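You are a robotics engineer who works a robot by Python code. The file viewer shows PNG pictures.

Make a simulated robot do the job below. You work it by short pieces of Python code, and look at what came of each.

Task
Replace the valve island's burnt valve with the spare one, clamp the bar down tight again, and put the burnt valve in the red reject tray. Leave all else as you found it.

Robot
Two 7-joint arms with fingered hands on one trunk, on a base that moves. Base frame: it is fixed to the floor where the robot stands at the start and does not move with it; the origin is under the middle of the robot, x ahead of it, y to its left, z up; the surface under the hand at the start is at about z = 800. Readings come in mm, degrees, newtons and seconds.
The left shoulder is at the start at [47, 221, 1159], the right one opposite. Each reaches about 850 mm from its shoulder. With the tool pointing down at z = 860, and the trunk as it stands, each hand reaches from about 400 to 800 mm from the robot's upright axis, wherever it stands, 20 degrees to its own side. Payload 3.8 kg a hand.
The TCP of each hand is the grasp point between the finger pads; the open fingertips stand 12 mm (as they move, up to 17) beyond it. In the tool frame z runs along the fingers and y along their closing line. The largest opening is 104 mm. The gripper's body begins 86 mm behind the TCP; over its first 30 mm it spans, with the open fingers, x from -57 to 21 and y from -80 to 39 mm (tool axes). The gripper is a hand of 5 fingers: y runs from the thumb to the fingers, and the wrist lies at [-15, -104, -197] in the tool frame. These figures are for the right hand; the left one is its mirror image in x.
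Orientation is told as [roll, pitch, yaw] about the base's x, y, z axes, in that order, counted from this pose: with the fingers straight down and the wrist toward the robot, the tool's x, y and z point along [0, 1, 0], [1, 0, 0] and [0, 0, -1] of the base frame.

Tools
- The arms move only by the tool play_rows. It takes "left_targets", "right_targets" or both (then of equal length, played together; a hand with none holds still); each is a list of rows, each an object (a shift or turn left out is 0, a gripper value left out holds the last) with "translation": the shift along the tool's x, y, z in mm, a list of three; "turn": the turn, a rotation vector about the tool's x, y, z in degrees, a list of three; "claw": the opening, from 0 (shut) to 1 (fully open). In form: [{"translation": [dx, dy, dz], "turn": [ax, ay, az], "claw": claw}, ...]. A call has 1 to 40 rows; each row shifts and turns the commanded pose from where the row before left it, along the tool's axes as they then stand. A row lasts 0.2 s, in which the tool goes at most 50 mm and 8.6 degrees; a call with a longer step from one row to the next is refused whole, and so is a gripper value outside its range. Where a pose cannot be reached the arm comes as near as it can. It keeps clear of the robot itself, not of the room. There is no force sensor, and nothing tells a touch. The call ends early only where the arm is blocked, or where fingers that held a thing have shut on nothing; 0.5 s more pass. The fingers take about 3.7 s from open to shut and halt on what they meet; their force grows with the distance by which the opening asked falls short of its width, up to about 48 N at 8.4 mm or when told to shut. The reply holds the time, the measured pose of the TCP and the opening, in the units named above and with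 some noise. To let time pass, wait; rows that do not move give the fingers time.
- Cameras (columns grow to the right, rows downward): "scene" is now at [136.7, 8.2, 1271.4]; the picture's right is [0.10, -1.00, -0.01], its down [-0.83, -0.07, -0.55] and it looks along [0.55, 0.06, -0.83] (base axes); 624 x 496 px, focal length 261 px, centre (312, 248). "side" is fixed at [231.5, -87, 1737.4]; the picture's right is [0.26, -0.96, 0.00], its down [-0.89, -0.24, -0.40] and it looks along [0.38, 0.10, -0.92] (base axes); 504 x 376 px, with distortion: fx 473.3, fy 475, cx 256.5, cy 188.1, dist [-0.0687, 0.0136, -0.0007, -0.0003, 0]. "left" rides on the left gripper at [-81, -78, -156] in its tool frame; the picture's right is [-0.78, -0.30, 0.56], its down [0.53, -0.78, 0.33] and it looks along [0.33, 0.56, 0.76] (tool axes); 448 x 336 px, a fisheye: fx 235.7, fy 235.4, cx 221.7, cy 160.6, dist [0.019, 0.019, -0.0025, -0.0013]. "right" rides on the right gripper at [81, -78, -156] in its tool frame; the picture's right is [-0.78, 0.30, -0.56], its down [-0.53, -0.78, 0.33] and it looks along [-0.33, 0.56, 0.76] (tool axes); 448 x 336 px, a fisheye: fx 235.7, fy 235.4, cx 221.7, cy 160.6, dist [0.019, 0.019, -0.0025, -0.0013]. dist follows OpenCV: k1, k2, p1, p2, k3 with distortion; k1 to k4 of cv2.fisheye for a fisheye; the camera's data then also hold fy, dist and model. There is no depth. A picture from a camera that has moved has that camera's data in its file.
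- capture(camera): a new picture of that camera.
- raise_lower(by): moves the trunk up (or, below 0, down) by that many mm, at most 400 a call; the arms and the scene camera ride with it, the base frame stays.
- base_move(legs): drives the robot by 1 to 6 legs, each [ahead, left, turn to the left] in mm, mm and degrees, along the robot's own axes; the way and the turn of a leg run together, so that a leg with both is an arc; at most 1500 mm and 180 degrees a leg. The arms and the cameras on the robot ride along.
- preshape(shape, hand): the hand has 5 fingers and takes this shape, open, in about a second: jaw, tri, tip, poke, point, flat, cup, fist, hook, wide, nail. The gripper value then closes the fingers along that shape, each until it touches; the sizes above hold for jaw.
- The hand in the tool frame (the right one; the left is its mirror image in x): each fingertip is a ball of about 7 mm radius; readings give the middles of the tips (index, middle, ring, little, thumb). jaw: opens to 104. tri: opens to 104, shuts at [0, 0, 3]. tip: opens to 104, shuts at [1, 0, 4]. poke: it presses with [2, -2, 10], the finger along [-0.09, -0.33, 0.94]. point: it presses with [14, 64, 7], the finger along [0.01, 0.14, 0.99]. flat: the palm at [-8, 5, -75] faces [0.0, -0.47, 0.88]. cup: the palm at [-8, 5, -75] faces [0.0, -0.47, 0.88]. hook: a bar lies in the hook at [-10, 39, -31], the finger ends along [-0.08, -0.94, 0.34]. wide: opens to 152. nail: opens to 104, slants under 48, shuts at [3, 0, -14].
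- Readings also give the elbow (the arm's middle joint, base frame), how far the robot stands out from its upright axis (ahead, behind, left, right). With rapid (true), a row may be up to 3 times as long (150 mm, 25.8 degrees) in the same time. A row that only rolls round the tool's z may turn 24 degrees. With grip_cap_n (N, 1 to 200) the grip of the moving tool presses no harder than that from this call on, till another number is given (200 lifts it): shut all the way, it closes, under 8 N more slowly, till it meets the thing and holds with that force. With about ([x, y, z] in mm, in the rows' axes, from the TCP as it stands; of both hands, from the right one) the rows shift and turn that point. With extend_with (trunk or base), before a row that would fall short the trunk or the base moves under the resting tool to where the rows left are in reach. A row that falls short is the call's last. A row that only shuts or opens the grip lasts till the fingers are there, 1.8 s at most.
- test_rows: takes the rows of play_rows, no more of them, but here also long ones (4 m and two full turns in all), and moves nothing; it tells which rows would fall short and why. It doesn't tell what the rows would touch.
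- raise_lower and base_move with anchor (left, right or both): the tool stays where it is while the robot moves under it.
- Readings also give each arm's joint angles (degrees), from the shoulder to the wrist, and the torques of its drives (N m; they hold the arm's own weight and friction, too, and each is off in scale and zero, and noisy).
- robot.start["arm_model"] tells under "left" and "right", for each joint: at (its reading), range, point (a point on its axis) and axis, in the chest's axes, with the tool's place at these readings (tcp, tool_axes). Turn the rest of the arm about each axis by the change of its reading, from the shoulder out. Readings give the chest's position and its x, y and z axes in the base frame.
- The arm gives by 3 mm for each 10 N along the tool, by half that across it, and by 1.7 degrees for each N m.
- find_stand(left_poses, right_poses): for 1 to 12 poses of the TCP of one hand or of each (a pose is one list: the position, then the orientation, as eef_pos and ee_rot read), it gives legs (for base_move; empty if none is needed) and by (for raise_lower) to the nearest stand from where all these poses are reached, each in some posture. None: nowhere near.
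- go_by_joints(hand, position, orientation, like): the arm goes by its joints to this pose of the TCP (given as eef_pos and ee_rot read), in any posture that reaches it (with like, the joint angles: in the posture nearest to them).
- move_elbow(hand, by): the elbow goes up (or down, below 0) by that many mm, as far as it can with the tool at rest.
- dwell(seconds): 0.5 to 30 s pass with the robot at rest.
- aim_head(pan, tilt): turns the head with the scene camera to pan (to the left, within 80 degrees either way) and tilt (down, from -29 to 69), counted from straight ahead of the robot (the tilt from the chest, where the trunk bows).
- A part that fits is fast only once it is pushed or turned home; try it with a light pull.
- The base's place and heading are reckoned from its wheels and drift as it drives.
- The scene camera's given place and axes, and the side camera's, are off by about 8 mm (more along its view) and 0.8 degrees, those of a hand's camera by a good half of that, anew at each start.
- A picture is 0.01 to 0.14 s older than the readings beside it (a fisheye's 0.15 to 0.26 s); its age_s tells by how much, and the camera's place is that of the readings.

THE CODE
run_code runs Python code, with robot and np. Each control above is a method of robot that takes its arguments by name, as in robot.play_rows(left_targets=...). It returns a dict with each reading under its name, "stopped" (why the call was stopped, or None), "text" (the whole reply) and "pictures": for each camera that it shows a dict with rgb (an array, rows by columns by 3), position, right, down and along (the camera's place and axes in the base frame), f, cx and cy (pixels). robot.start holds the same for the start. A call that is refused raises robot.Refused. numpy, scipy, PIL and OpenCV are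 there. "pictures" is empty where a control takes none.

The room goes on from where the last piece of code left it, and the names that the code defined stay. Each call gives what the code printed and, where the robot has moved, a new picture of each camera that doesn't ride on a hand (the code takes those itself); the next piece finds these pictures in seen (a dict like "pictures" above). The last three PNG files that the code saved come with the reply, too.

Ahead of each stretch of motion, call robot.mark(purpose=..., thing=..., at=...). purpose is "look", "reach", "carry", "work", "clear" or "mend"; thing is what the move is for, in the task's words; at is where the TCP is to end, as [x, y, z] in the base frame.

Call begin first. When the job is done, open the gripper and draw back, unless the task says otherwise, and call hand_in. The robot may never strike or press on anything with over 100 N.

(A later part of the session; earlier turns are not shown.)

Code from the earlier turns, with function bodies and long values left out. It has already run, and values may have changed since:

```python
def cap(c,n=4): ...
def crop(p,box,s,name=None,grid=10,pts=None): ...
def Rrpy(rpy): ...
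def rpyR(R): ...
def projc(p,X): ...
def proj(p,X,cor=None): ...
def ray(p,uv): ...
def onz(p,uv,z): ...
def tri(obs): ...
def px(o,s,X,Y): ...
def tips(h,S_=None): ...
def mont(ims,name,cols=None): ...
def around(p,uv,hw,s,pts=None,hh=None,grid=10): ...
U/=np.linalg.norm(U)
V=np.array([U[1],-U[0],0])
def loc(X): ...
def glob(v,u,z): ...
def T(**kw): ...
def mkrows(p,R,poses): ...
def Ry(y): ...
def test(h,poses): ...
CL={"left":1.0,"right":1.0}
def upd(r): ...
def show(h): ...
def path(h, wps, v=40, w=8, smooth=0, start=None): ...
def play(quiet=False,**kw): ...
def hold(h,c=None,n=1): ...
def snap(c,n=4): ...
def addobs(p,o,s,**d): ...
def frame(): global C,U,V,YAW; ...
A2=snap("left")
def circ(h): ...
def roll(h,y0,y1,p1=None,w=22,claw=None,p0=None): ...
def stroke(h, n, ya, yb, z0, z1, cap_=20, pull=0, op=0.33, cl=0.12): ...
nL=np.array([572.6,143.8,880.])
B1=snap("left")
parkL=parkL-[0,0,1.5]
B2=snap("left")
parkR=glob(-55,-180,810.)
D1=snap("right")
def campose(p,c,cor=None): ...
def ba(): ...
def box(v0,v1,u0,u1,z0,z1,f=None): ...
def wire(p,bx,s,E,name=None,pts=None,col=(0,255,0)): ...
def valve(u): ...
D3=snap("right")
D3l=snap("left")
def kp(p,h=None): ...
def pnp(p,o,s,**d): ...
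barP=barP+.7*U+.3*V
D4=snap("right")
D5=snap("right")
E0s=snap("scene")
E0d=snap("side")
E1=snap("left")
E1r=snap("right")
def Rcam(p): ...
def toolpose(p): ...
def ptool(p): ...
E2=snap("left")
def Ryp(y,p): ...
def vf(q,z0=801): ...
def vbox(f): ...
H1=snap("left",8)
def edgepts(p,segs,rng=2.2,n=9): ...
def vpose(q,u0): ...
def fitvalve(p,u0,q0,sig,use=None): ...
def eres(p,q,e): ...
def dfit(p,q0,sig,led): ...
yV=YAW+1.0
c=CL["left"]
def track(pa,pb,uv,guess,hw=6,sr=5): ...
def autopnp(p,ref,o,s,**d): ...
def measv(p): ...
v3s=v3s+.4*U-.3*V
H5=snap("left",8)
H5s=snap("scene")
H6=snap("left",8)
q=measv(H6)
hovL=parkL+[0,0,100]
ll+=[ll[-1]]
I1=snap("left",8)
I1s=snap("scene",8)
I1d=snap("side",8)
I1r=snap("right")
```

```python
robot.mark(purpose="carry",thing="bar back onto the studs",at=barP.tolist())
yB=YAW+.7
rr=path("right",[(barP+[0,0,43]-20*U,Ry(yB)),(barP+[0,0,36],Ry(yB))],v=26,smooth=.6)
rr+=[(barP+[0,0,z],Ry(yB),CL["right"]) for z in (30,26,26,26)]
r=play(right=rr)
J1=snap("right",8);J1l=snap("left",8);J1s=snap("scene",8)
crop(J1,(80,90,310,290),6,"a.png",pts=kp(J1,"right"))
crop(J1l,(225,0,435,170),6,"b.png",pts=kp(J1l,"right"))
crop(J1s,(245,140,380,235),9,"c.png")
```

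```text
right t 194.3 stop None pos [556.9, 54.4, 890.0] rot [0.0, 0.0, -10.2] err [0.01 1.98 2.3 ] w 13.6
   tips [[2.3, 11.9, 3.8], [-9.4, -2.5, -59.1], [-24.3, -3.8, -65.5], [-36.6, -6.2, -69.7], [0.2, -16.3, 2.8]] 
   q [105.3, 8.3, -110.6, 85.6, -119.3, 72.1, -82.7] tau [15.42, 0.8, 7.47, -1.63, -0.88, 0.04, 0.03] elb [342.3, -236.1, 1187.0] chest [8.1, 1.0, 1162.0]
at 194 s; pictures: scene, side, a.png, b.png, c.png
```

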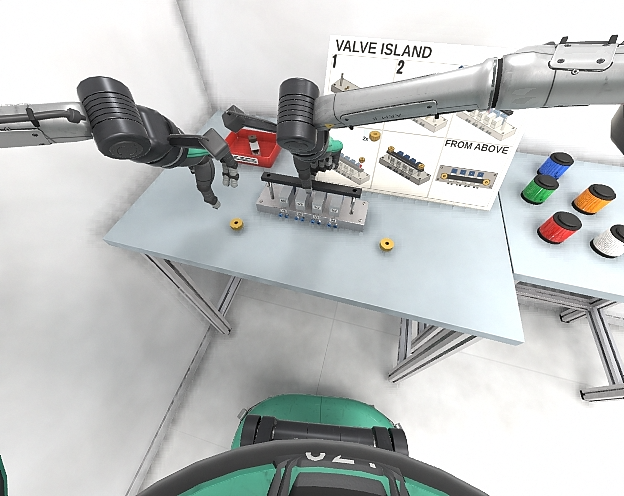

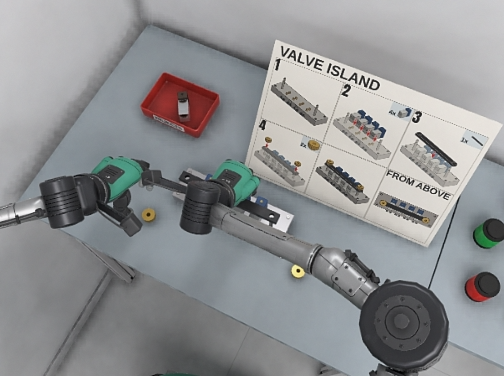

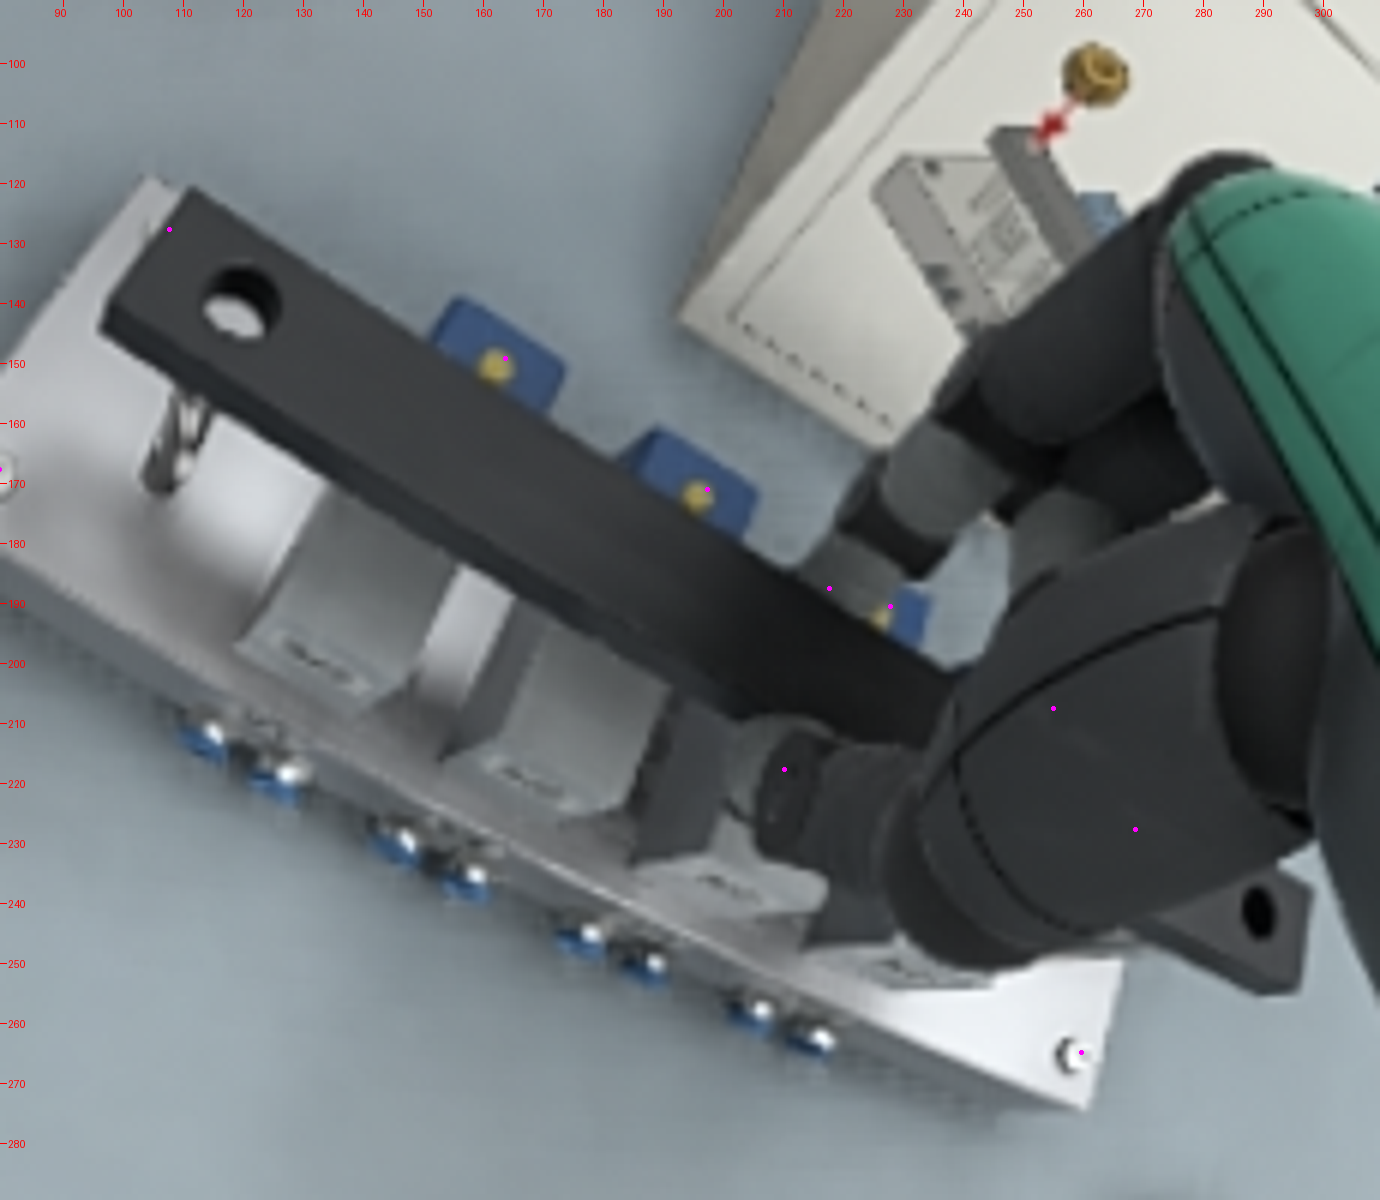

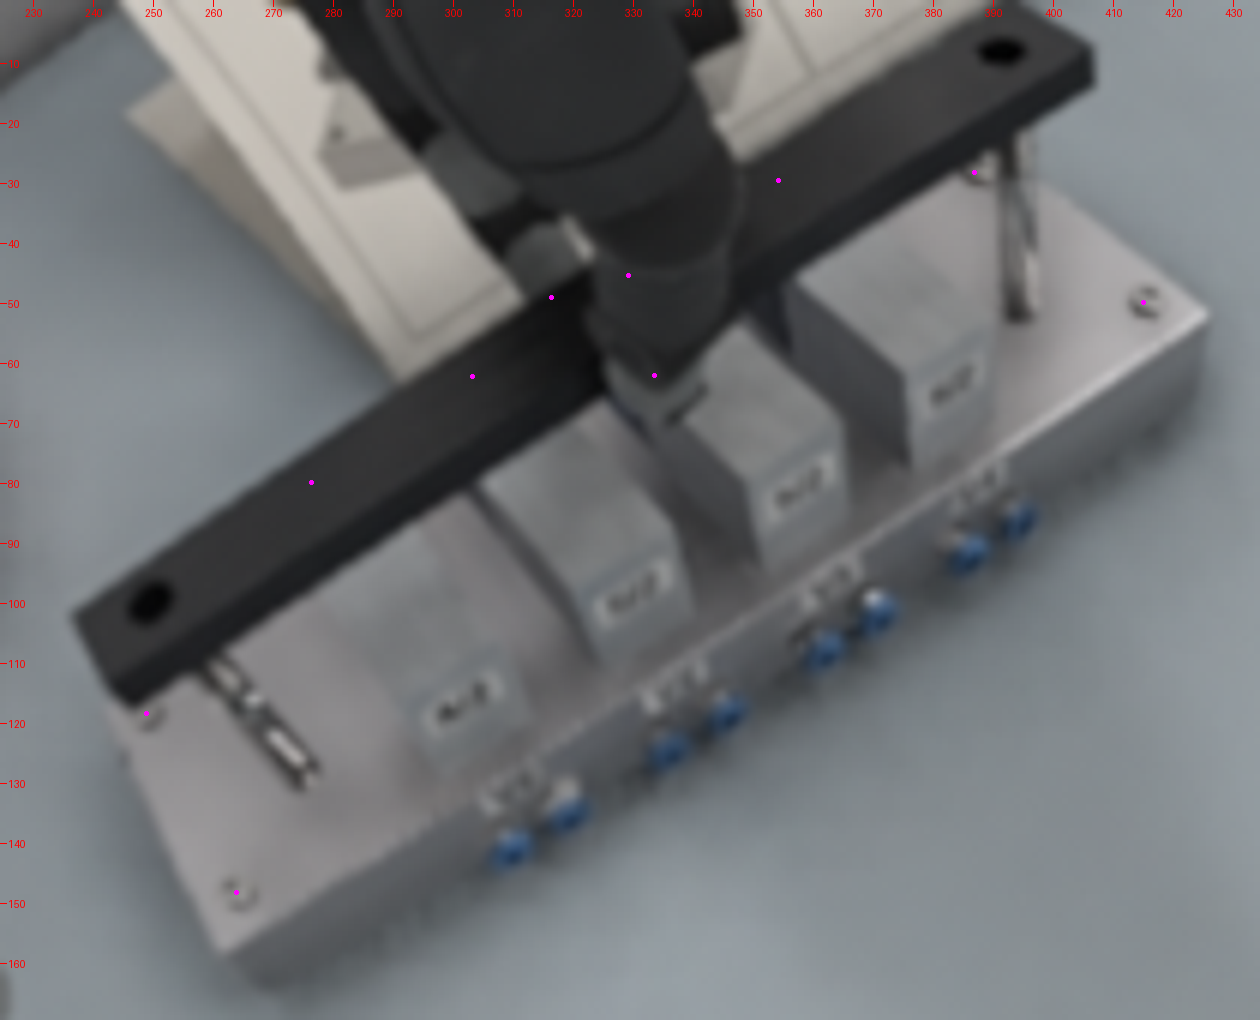

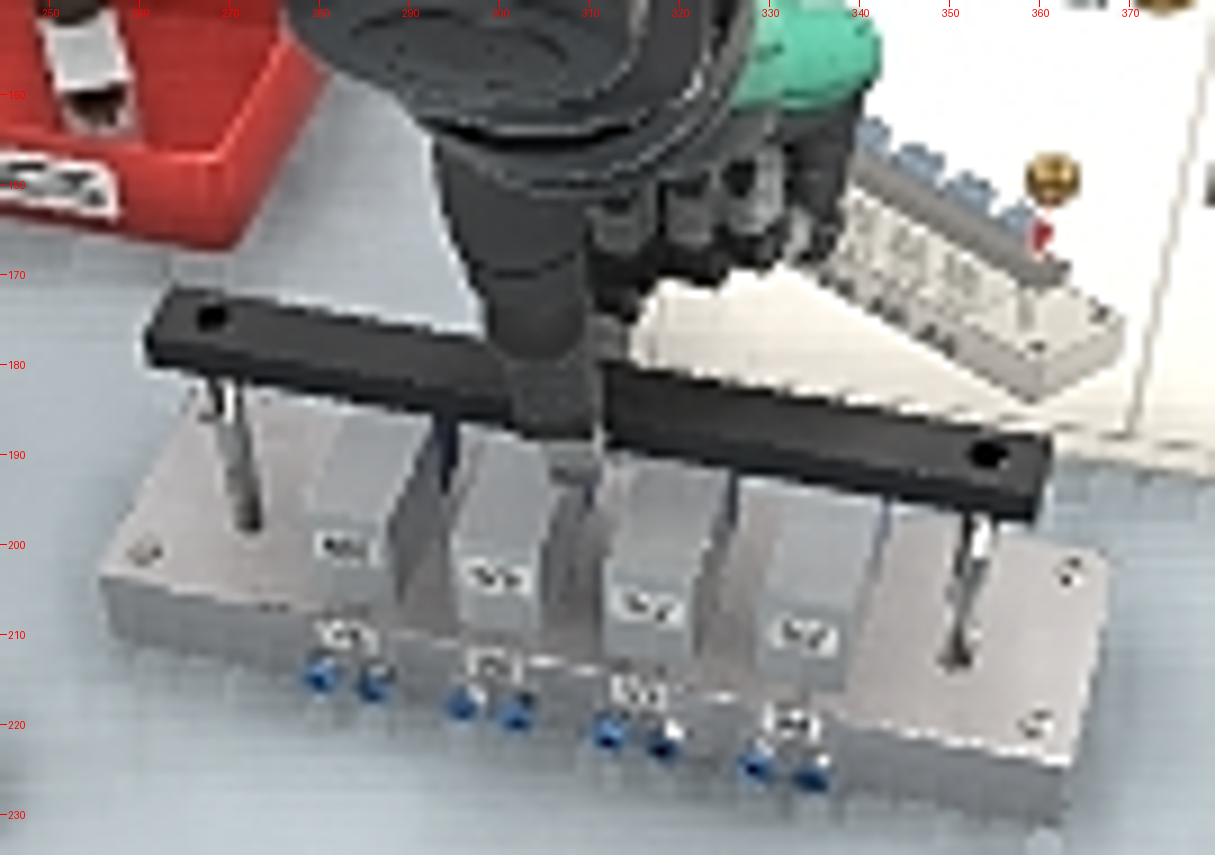

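```python
pnp(I1,(235,15),7,l1=(294,459),l2=(482,335),l3=(663,220),l4=(838,106),sFL=(207,937),sFR=(1266,248),sBL=(101,729),sBR=(1068,97))
J1l["d"]=I1["d"]+0;J1l.update({k:I1[k] for k in("position","right","down","along")})
print("left cam shift",track(I1,J1l,px((235,15),7,890,655),px((235,15),7,890,655))[0]-px((235,15),7,890,655))
pnp(J1,(80,90),6,l1=(496,368),l2=(698,496),sFR=(1073,1055),sFL=(-4,477))
pnp(D4,(80,90),6,l1=(561,290),l2=(779,438),sBL=(184,157),sFR=(1163,1049),sFL=(0,414))
pnp(E1r,(0,0),4.5,l4=(54,236),sBR=(249,437),sFR=(113,591))
pnp(J1s,(245,140),9,sFL=(146,552),sFR=(1034,724),sBR=(1072,572))
stL,r1=tri([(D3,px((90,80),6,168,383)),(D4,px((80,90),6,264,255)),(I1,px((235,15),7,158,655)),(D3l,px((235,0),6,121,636))])
stR,r2=tri([(E1,px((130,100),6,1014,361)),(E2,px((130,100),6,958,266)),(H1,px((130,100),6,1017,342)),(I1,px((235,15),7,1109,27)),(D1,px((90,0),8,1139,410)),(E1r,px((0,0),4.5,52,349))])
print(loc(stL),r1,loc(stR),r2)
for nm,a,b,cc in [("L",(242,303),(150,602),(211,316)),("R",(1259,912),(1001,51),(988,455))]:
    X,rr_=tri([(J1,px((80,90),6,*a)),(J1l,px((225,0),6,*b))]);print(nm,loc(X),rr_)
    X,rr_=tri([(J1,px((80,90),6,*a)),(J1l,px((225,0),6,*b)),(J1s,px((245,140),9,*cc))]);print(nm,loc(X),rr_)
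ptool(J1);print(loc(toolpose(D4)[0]),rpyR(toolpose(D4)[1]))
```

```text
pnp [-0.08 -0.2   0.08  0.01 -0.04  0.01] res 0.3172715210816364
left cam shift [ 0.33 -0.17]
pnp [ 1.24 -0.99 -1.    0.03  0.08  0.04] res 0.27887672696385835
pnp [-0.91 -0.15 -1.94 -0.04 -0.11  0.03] res 0.5789819507061225
pnp [-0.07  0.07  0.12  0.02  0.01 -0.03] res 0.09930731984196939
pnp [ 0.19 -0.14 -0.23  0.04  0.02  0.01] res 0.3274903284747097
[  1.58  91.68 874.91] [-0.06 -0.33 -0.31  0.22 -0.35 -0.73  0.67  0.26] [ -0.51 -92.08 877.82] [ 0.   -0.17 -0.11  0.14  0.3   0.07 -0.34  0.22  0.28 -0.58  0.19  0.57]
L [ -0.59  91.86 893.11] [ 0.03  0.02 -0.04  0.03]
L [ -0.65  91.84 893.24] [ 0.05  0.01 -0.06 -0.01 -0.08  0.12]
R [  1.55 -93.09 890.28] [ 0.26 -0.02 -0.07  0.26]
R [  1.11 -92.41 890.97] [ 0.28  0.08 -0.26  0.19  0.04  0.21]
tool by camera [  1.38   0.39 891.41] [  0.01  -0.01 -10.37] minus cmd [0.59 1.28 3.71]
[  0.98  -0.43 865.16] [ -0.03   0.02 -10.46]
at 194 s; pictures: none, as the robot has not moved
```

```python
yB=YAW+.2;bP=barP-.2*V+.1*U;cB=CL["right"]
r=play(right=[(bP+[0,0,z],Ry(yB),cB) for z in (24.5,23,21.5,20,18.5,17,16,16)])
J2=snap("right",8);J2l=snap("left",8);J2s=snap("scene",8)
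crop(J2,(80,90,310,290),6,"a.png",pts=kp(J2,"right"))
crop(J2l,(225,0,435,170),6,"b.png",pts=kp(J2l,"right"))
crop(J2s,(245,140,380,235),9,"c.png")
```

```text
right t 195.9 stop None pos [556.3, 53.3, 881.6] rot [0.0, 0.0, -10.2] err [-0.41  0.74  3.9 ] w 13.6
   tips [[2.3, 11.9, 3.8], [-9.4, -2.5, -59.1], [-24.3, -3.8, -65.5], [-36.6, -6.2, -69.7], [0.2, -16.3, 2.8]] 
   q [104.5, 8.0, -111.2, 85.4, -120.2, 71.6, -82.0] tau [15.26, -0.22, 7.12, -1.56, -0.74, 0.08, 0.05] elb [340.1, -237.6, 1181.8] chest [8.2, 1.0, 1162.0]
at 196 s; pictures: scene, side, a.png, b.png, c.png
```

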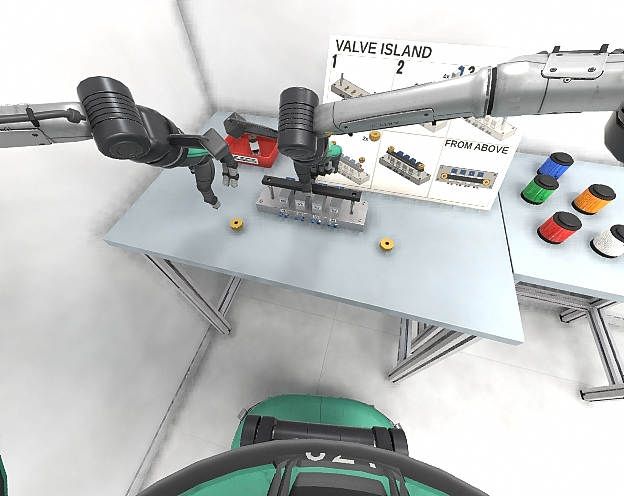

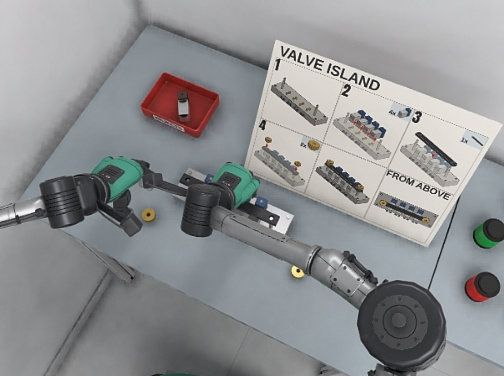

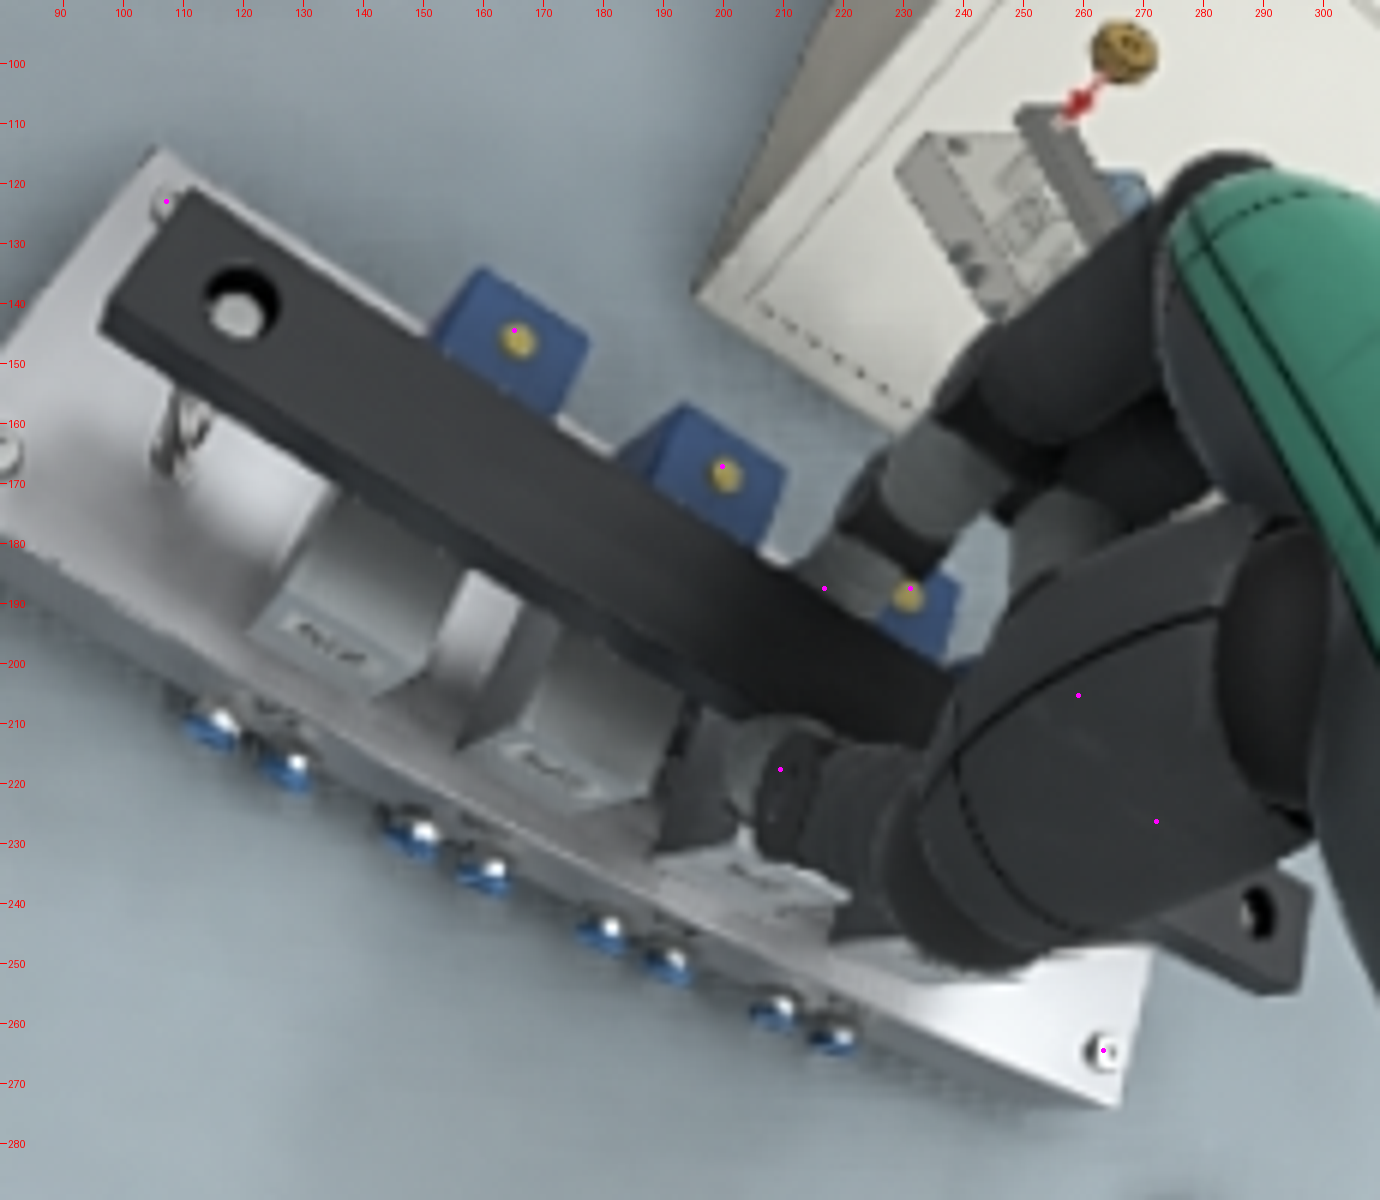

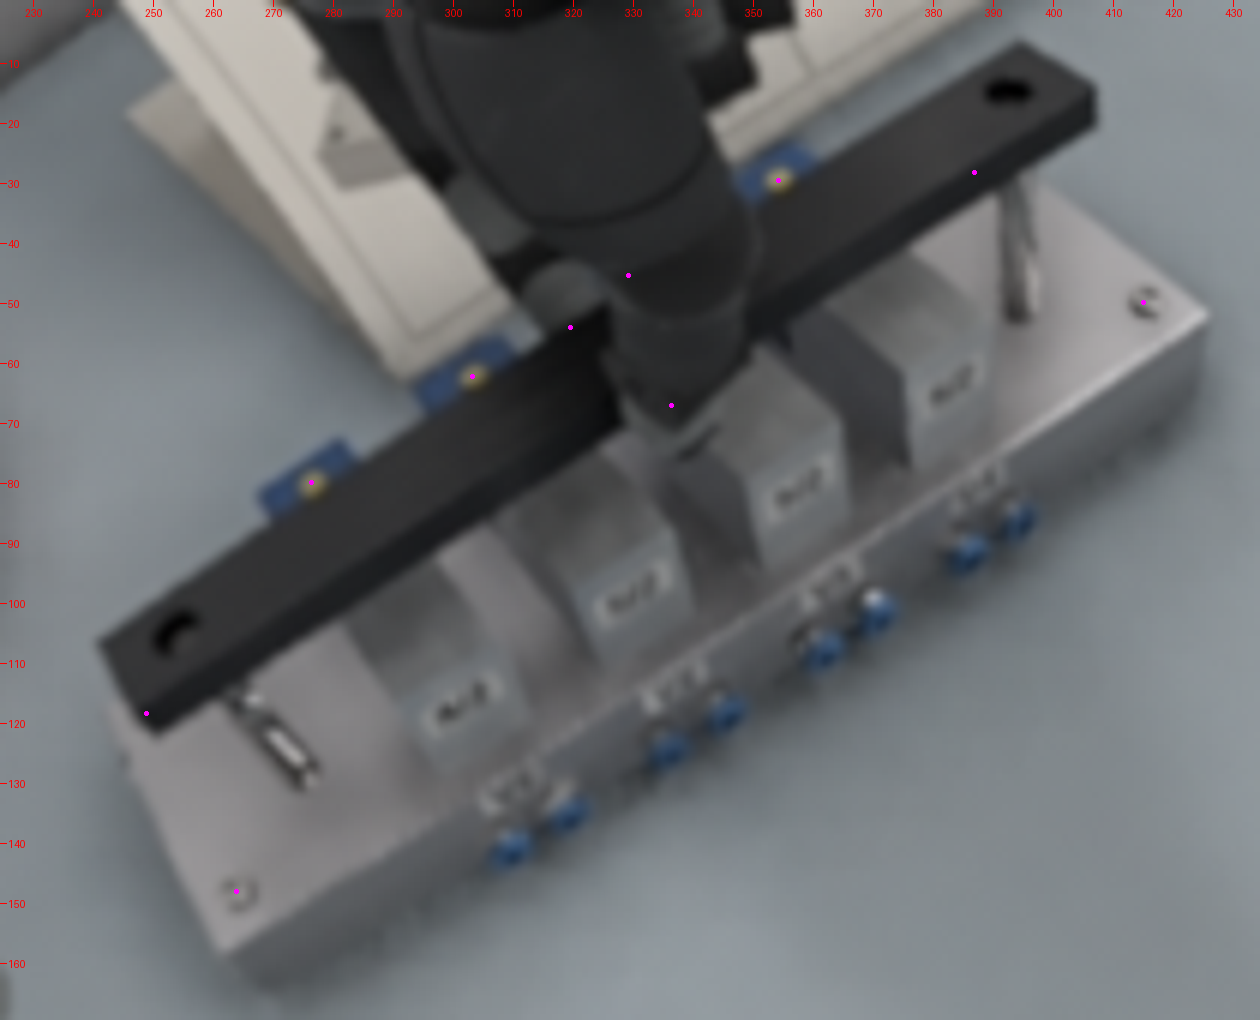

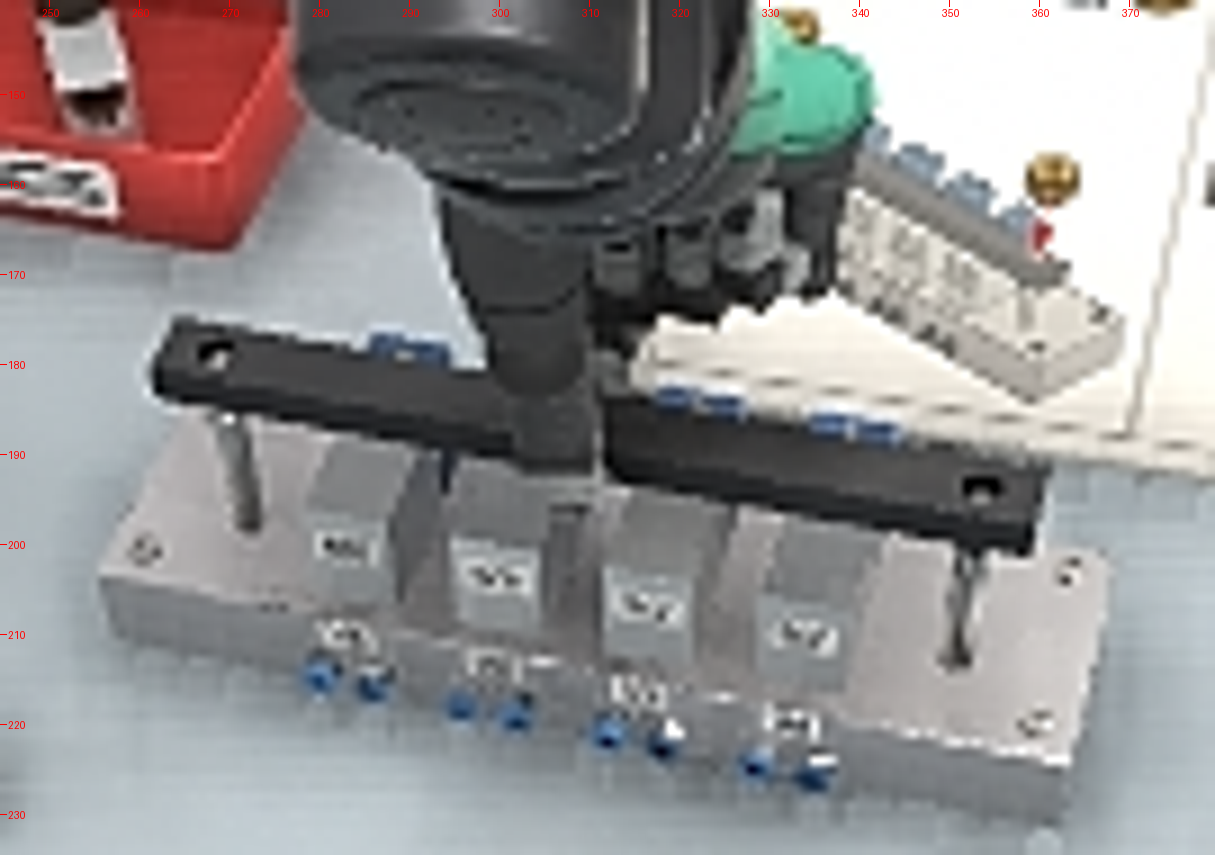

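```python
r=play(right=[(bP+[0,0,z],Ry(yB),cB) for z in (14,11.5,9,6.5,4,1.5,-.5,-2,-2,-2)])
J3=snap("right",8);J3l=snap("left",8);J3s=snap("scene",8)
mont([crop(p,(80,90,310,290),3.5) for p in (D4,J3)],"a.png")
wire(J3l,(235,5,435,170),7,box(-10,10,-106,106,856.5,866.3),"b.png")
```

```text
right t 198.0 stop None pos [557.9, 52.2, 863.5] rot [-0.1, -0.1, -10.2] err [ 1.19 -0.36  3.8 ] w 13.8
   tips [[2.3, 11.9, 3.8], [-9.4, -2.5, -59.1], [-24.3, -3.8, -65.5], [-36.6, -6.2, -69.7], [1.4, -15.5, 3.1]] 
   q [102.9, 7.5, -112.4, 84.4, -121.7, 70.2, -81.2] tau [15.16, 1.31, 6.27, -1.81, -0.73, 0.39, 0.06] elb [340.5, -234.6, 1175.0] chest [7.8, 1.2, 1162.0]
at 198 s; pictures: scene, side, a.png, b.png
```

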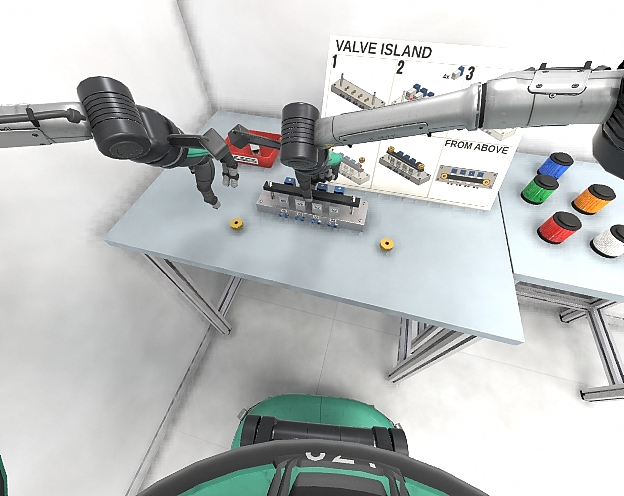

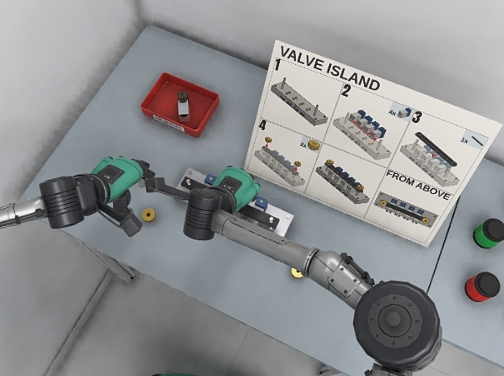

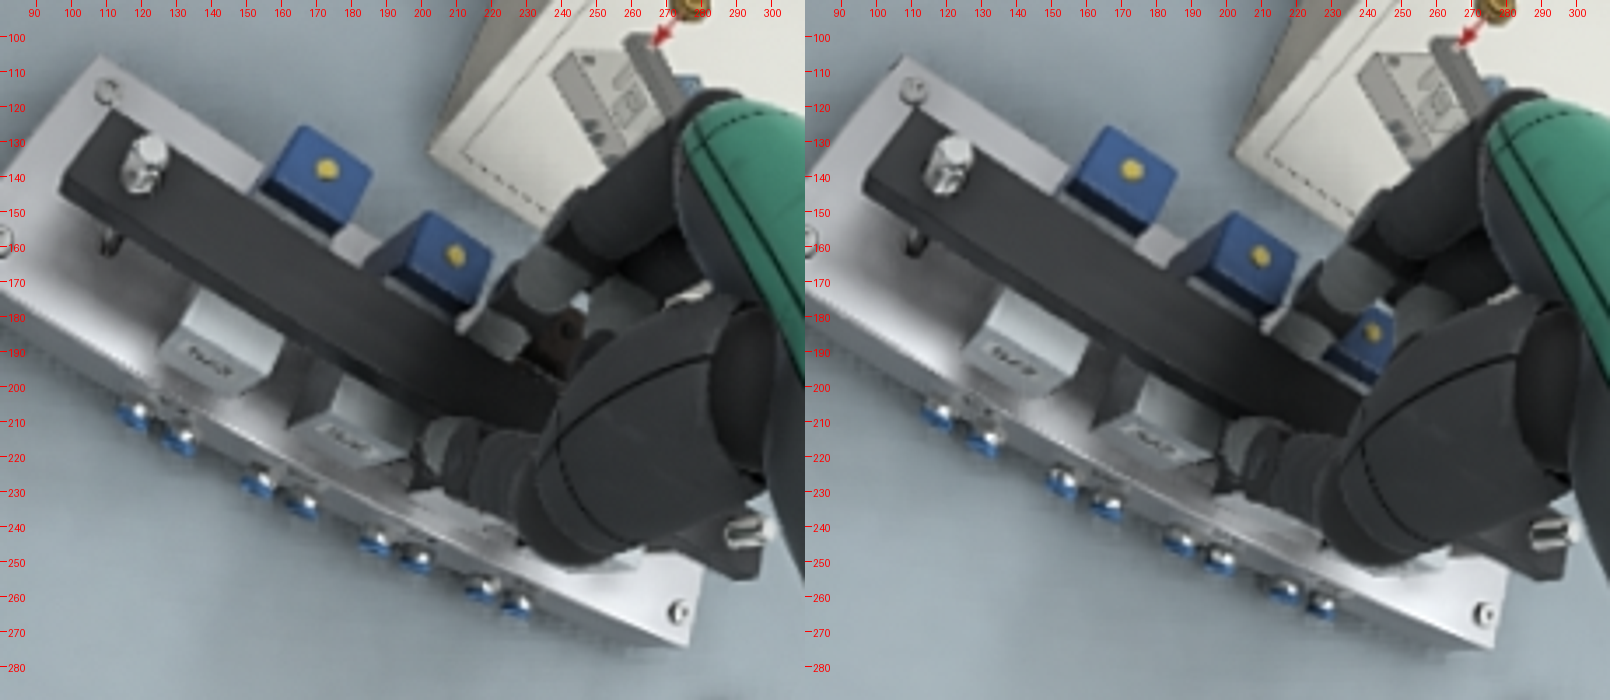

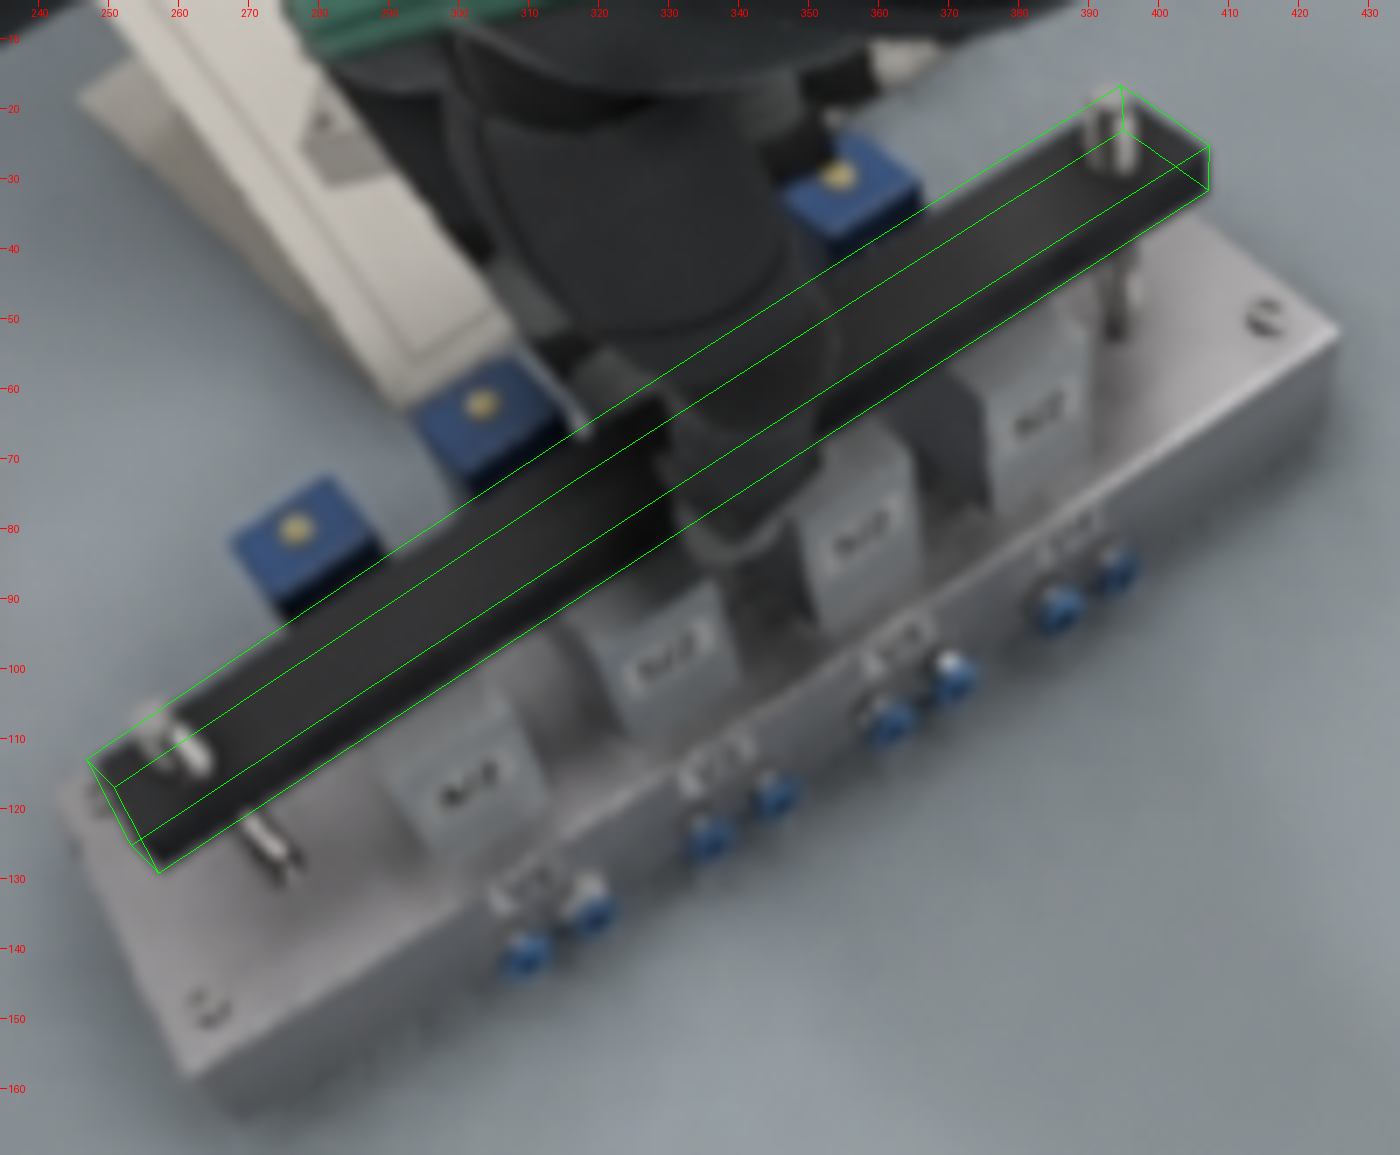

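```python
def nutc(p,guess,hw=20):
    # centre of the dark bore of a nut
    x,y=int(round(guess[0])),int(round(guess[1]));a=p["rgb"][y-7:y+8,x-7:x+8,0].astype(float)
    w=np.clip((np.percentile(a,70)+a.min())/2-a,0,12);yy,xx=np.mgrid[y-7:y+8,x-7:x+8]
    return np.array([(w*xx).sum(),(w*yy).sum()])/w.sum()
gL=np.r_[parkL[:2],814.7];gR=np.r_[parkR[:2],814.7]
NL,r1=tri([(p,nutc(p,proj(p,gL)[0])) for p in (I1,B2)]+[(I1d,nutc(I1d,proj(I1d,gL)[0]))]);print(NL,r1)
NL=onz(I1,nutc(I1,proj(I1,gL)[0]),814.7);NR=onz(E1r,nutc(E1r,proj(E1r,gR)[0]),814.7);print(NL,parkL,NR,parkR)
hovR=np.array([NR[0]+.2,NR[1]-.8,868.])
robot.mark(purpose="clear",thing="bar",at=hovR.tolist())
rr=[(bP+[0,0,-.5],Ry(yB),cB),(bP+[0,0,-.5],Ry(yB),.30)]
rr+=path("right",[(bP+[0,0,22],Ry(yB),.30)],v=11,start=rr[-1])
rr+=path("right",[(bP+[0,0,46]-25*U,Ry(yB),.4),(glob(-38,-135,905),Ry(5),.6),(hovR,Ry(10),.75)],v=26,smooth=.7,start=rr[-1])
r=play(right=rr)
robot.mark(purpose="reach",thing="right thumb nut on the table",at=[NR[0],NR[1],812.5])
upd(robot.preshape(shape="tri",hand="right"));CL["right"]=1.
K0l=snap("left",8);K0s=snap("scene",8);K0r=snap("right",8)
pickL=np.array([NL[0]+.1,NL[1]+.2,814.6])
robot.mark(purpose="reach",thing="left thumb nut on the table",at=pickL.tolist())
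ll=path("left",[(pickL+[0,0,20],Ry(-10),.42)],v=26);ll+=[(pickL+[0,0,z],Ry(-10),.42) for z in (11,4,0)]+[(pickL,Ry(-10),.12)]*3
r=play(left=ll,grip_cap_n=18);circ("left")
K1=snap("left");K1s=snap("scene")
mont([crop(p,(190,165,260,235),7) for p in (A2,B1,K1)],"a.png")
wire(K0l,(235,5,435,170),7,box(-10,10,-106,106,856.5,866.3),"b.png")
```

```text
[491.36 207.92 842.64] [ 0.77 -0.32  0.56  0.29 -1.63 -2.03]
[502.45 216.23 814.7 ] [500.64 216.83 811.  ] [ 469.39 -111.93  814.7 ] [ 467.83 -112.9   810.  ]
right t 202.4 stop None pos [470.9, -113.1, 871.9] rot [0.1, 0.0, 10.1] err [ 1.31 -0.37  3.9 ] w 79.6
   tips [[0.1, 45.8, 4.5], [-9.5, -4.5, -47.4], [-25.3, -7.7, -56.1], [-37.0, -8.3, -62.3], [-0.5, -47.1, 2.7]] 
   q [111.7, 49.6, -121.6, 124.3, -134.0, 56.1, -97.5] tau [10.68, -1.71, 6.88, -0.65, -0.58, -0.06, 0.12] elb [249.9, -426.4, 1195.0] chest [7.1, 0.1, 1162.2]
left t 206.7 stop None pos [502.0, 216.9, 812.3] rot [0.0, 0.0, -9.8] err [-0.55  0.47 -2.3 ] w 19.1
   tips [[-9.6, 16.8, 3.7], [10.0, 15.2, 3.7], [25.1, -7.7, -62.3], [36.7, -8.0, -68.6], [0.4, -17.3, 1.4]] 
   q [102.4, 62.2, -122.1, 114.3, 41.9, -42.3, 67.7] tau [15.62, -1.53, 9.69, 0.92, -0.51, 0.25, 0.1] elb [206.4, 466.2, 1157.5] chest [6.1, -0.1, 1164.5]
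   grip centre tool [-1.04  0.79  2.93] r 18.15 base [502.6  215.74 809.37]
at 207 s; pictures: scene, side, a.png, b.png
```

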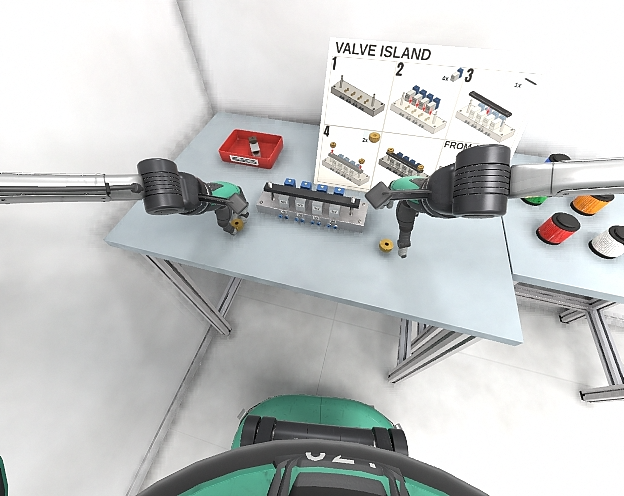

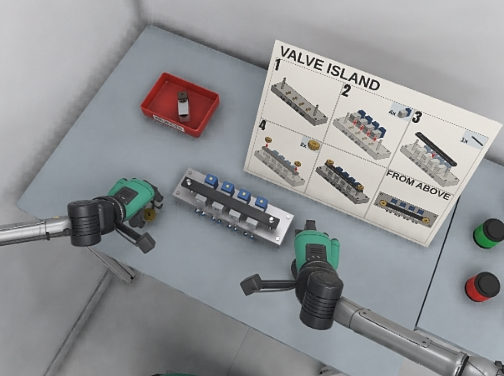

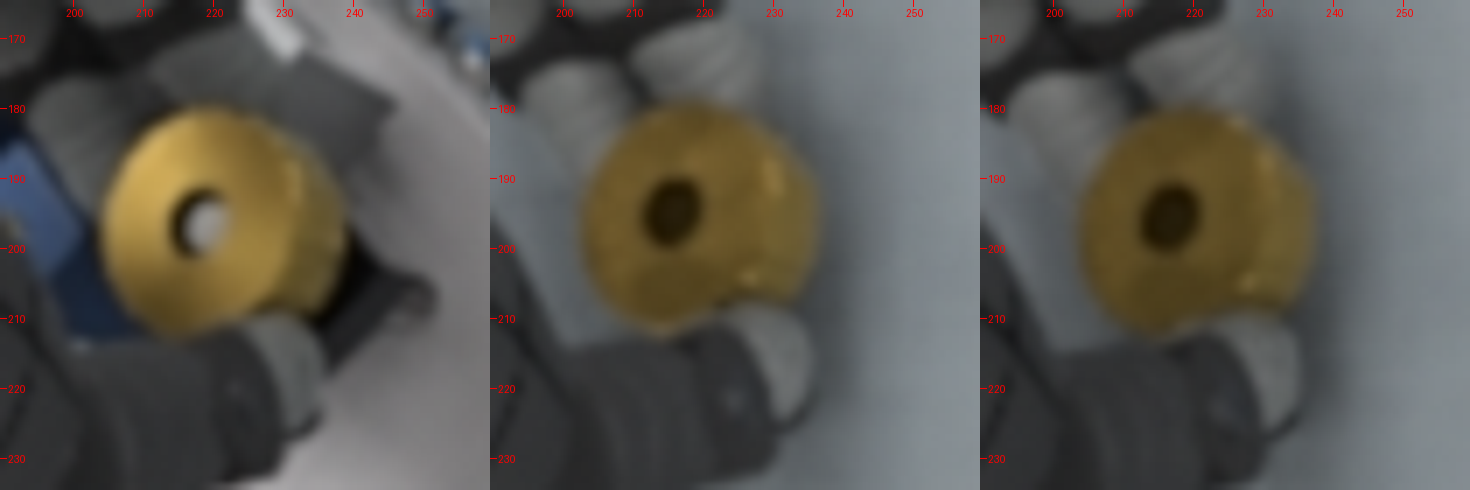

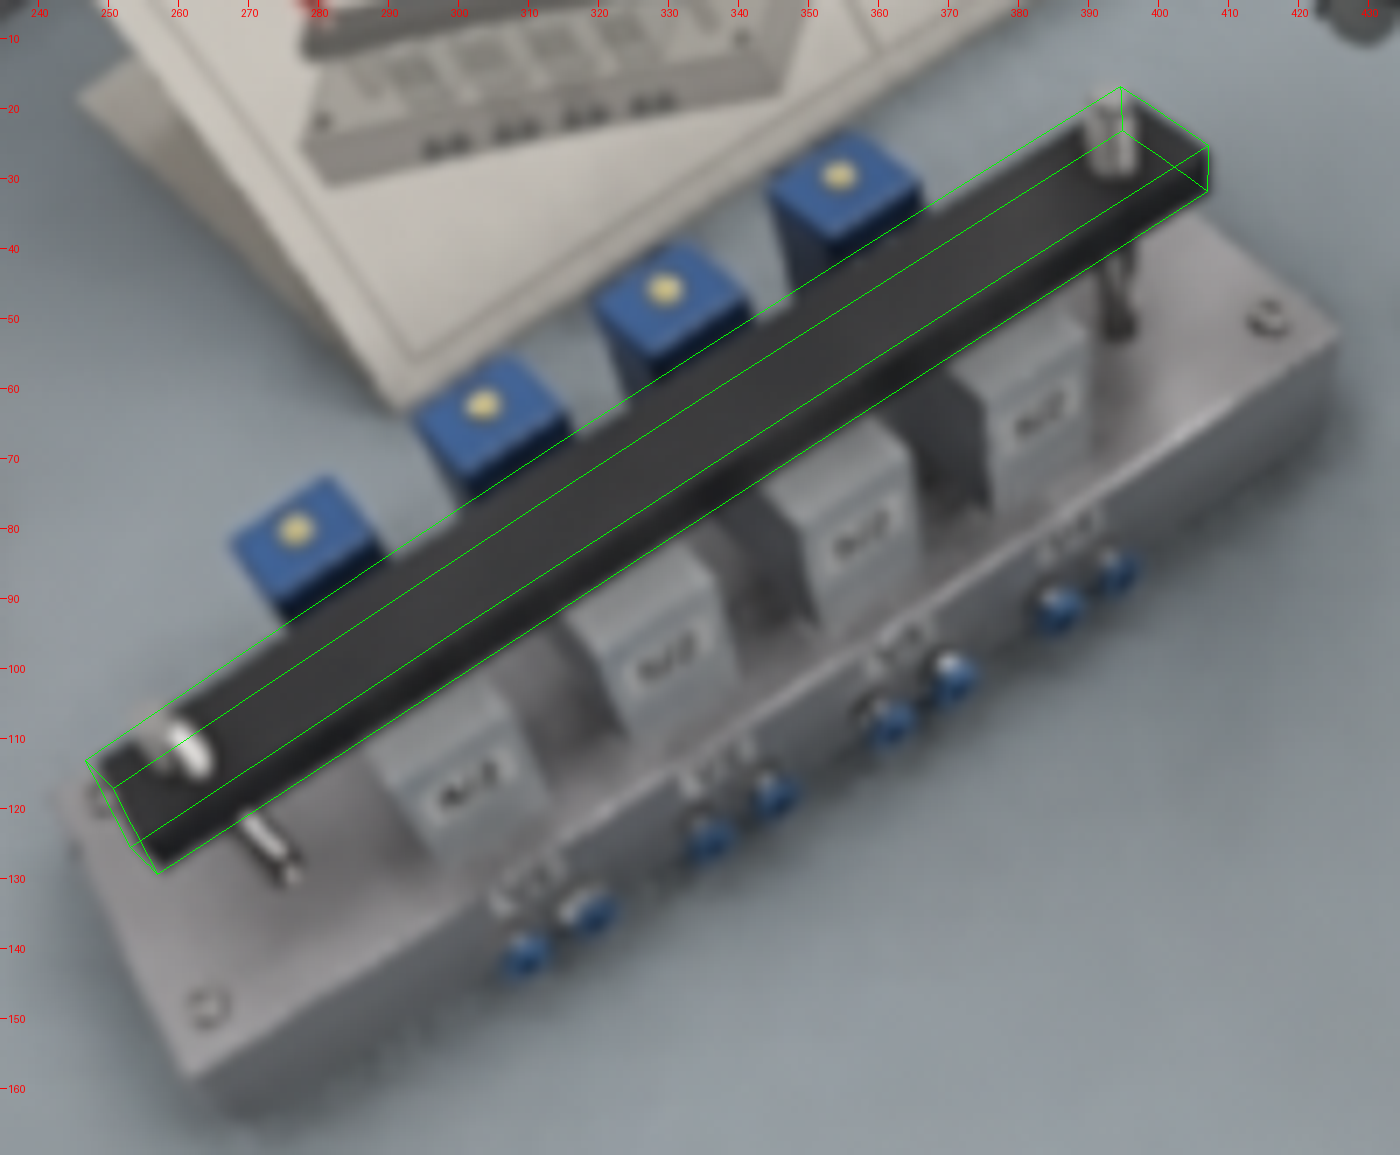

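```python
robot.mark(purpose="carry",thing="left thumb nut onto its stud",at=(nL+[0,0,4]).tolist())
ll=path("left",[(pickL+[0,0,45],Ry(5)),(glob(-45,125,915),Ry(50)),(nL+[0,0,32],Ry(105)),(nL+[0,0,20],Ry(118))],v=24,w=8,smooth=.7)
ll+=[(nL+[0,0,15],Ry(118),.12)]*3
t_=test("left",ll).split("\n")[0];print(t_,len(ll))
if "every" in t_:r=play(left=ll);circ("left")
K2=snap("left",8);K2s=snap("scene",8);K2r=snap("right",8);K2d=snap("side",8)
crop(K2,(180,155,320,336),7,"a.png",pts=kp(K2))
mont([crop(K2s,(245,155,305,210),12,pts=kp(K2s)),crop(K2r,(60,0,180,110),6,pts=kp(K2r))],"b.png")
```

```text
every row is in reach 20
left t 210.7 stop None pos [572.0, 144.7, 892.3] rot [0.1, -0.1, 117.8] err [-0.6  0.9 -2.7] w 17.9
   tips [[-7.6, 16.7, 4.7], [7.2, 15.1, 4.6], [25.4, -4.3, -66.4], [37.3, -4.9, -69.9], [0.1, -19.1, 3.2]] 
   q [97.9, 6.5, -107.1, 47.1, 87.5, -112.1, 155.6] tau [26.32, 0.61, 6.28, -0.76, -0.52, -0.79, 0.09] elb [341.9, 228.1, 1151.3] chest [8.7, -0.2, 1163.0]
   grip centre tool [-2.01 -0.83  4.17] r 18.4 base [574.15 144.91 888.13]
at 211 s; pictures: scene, side, a.png, b.png
```

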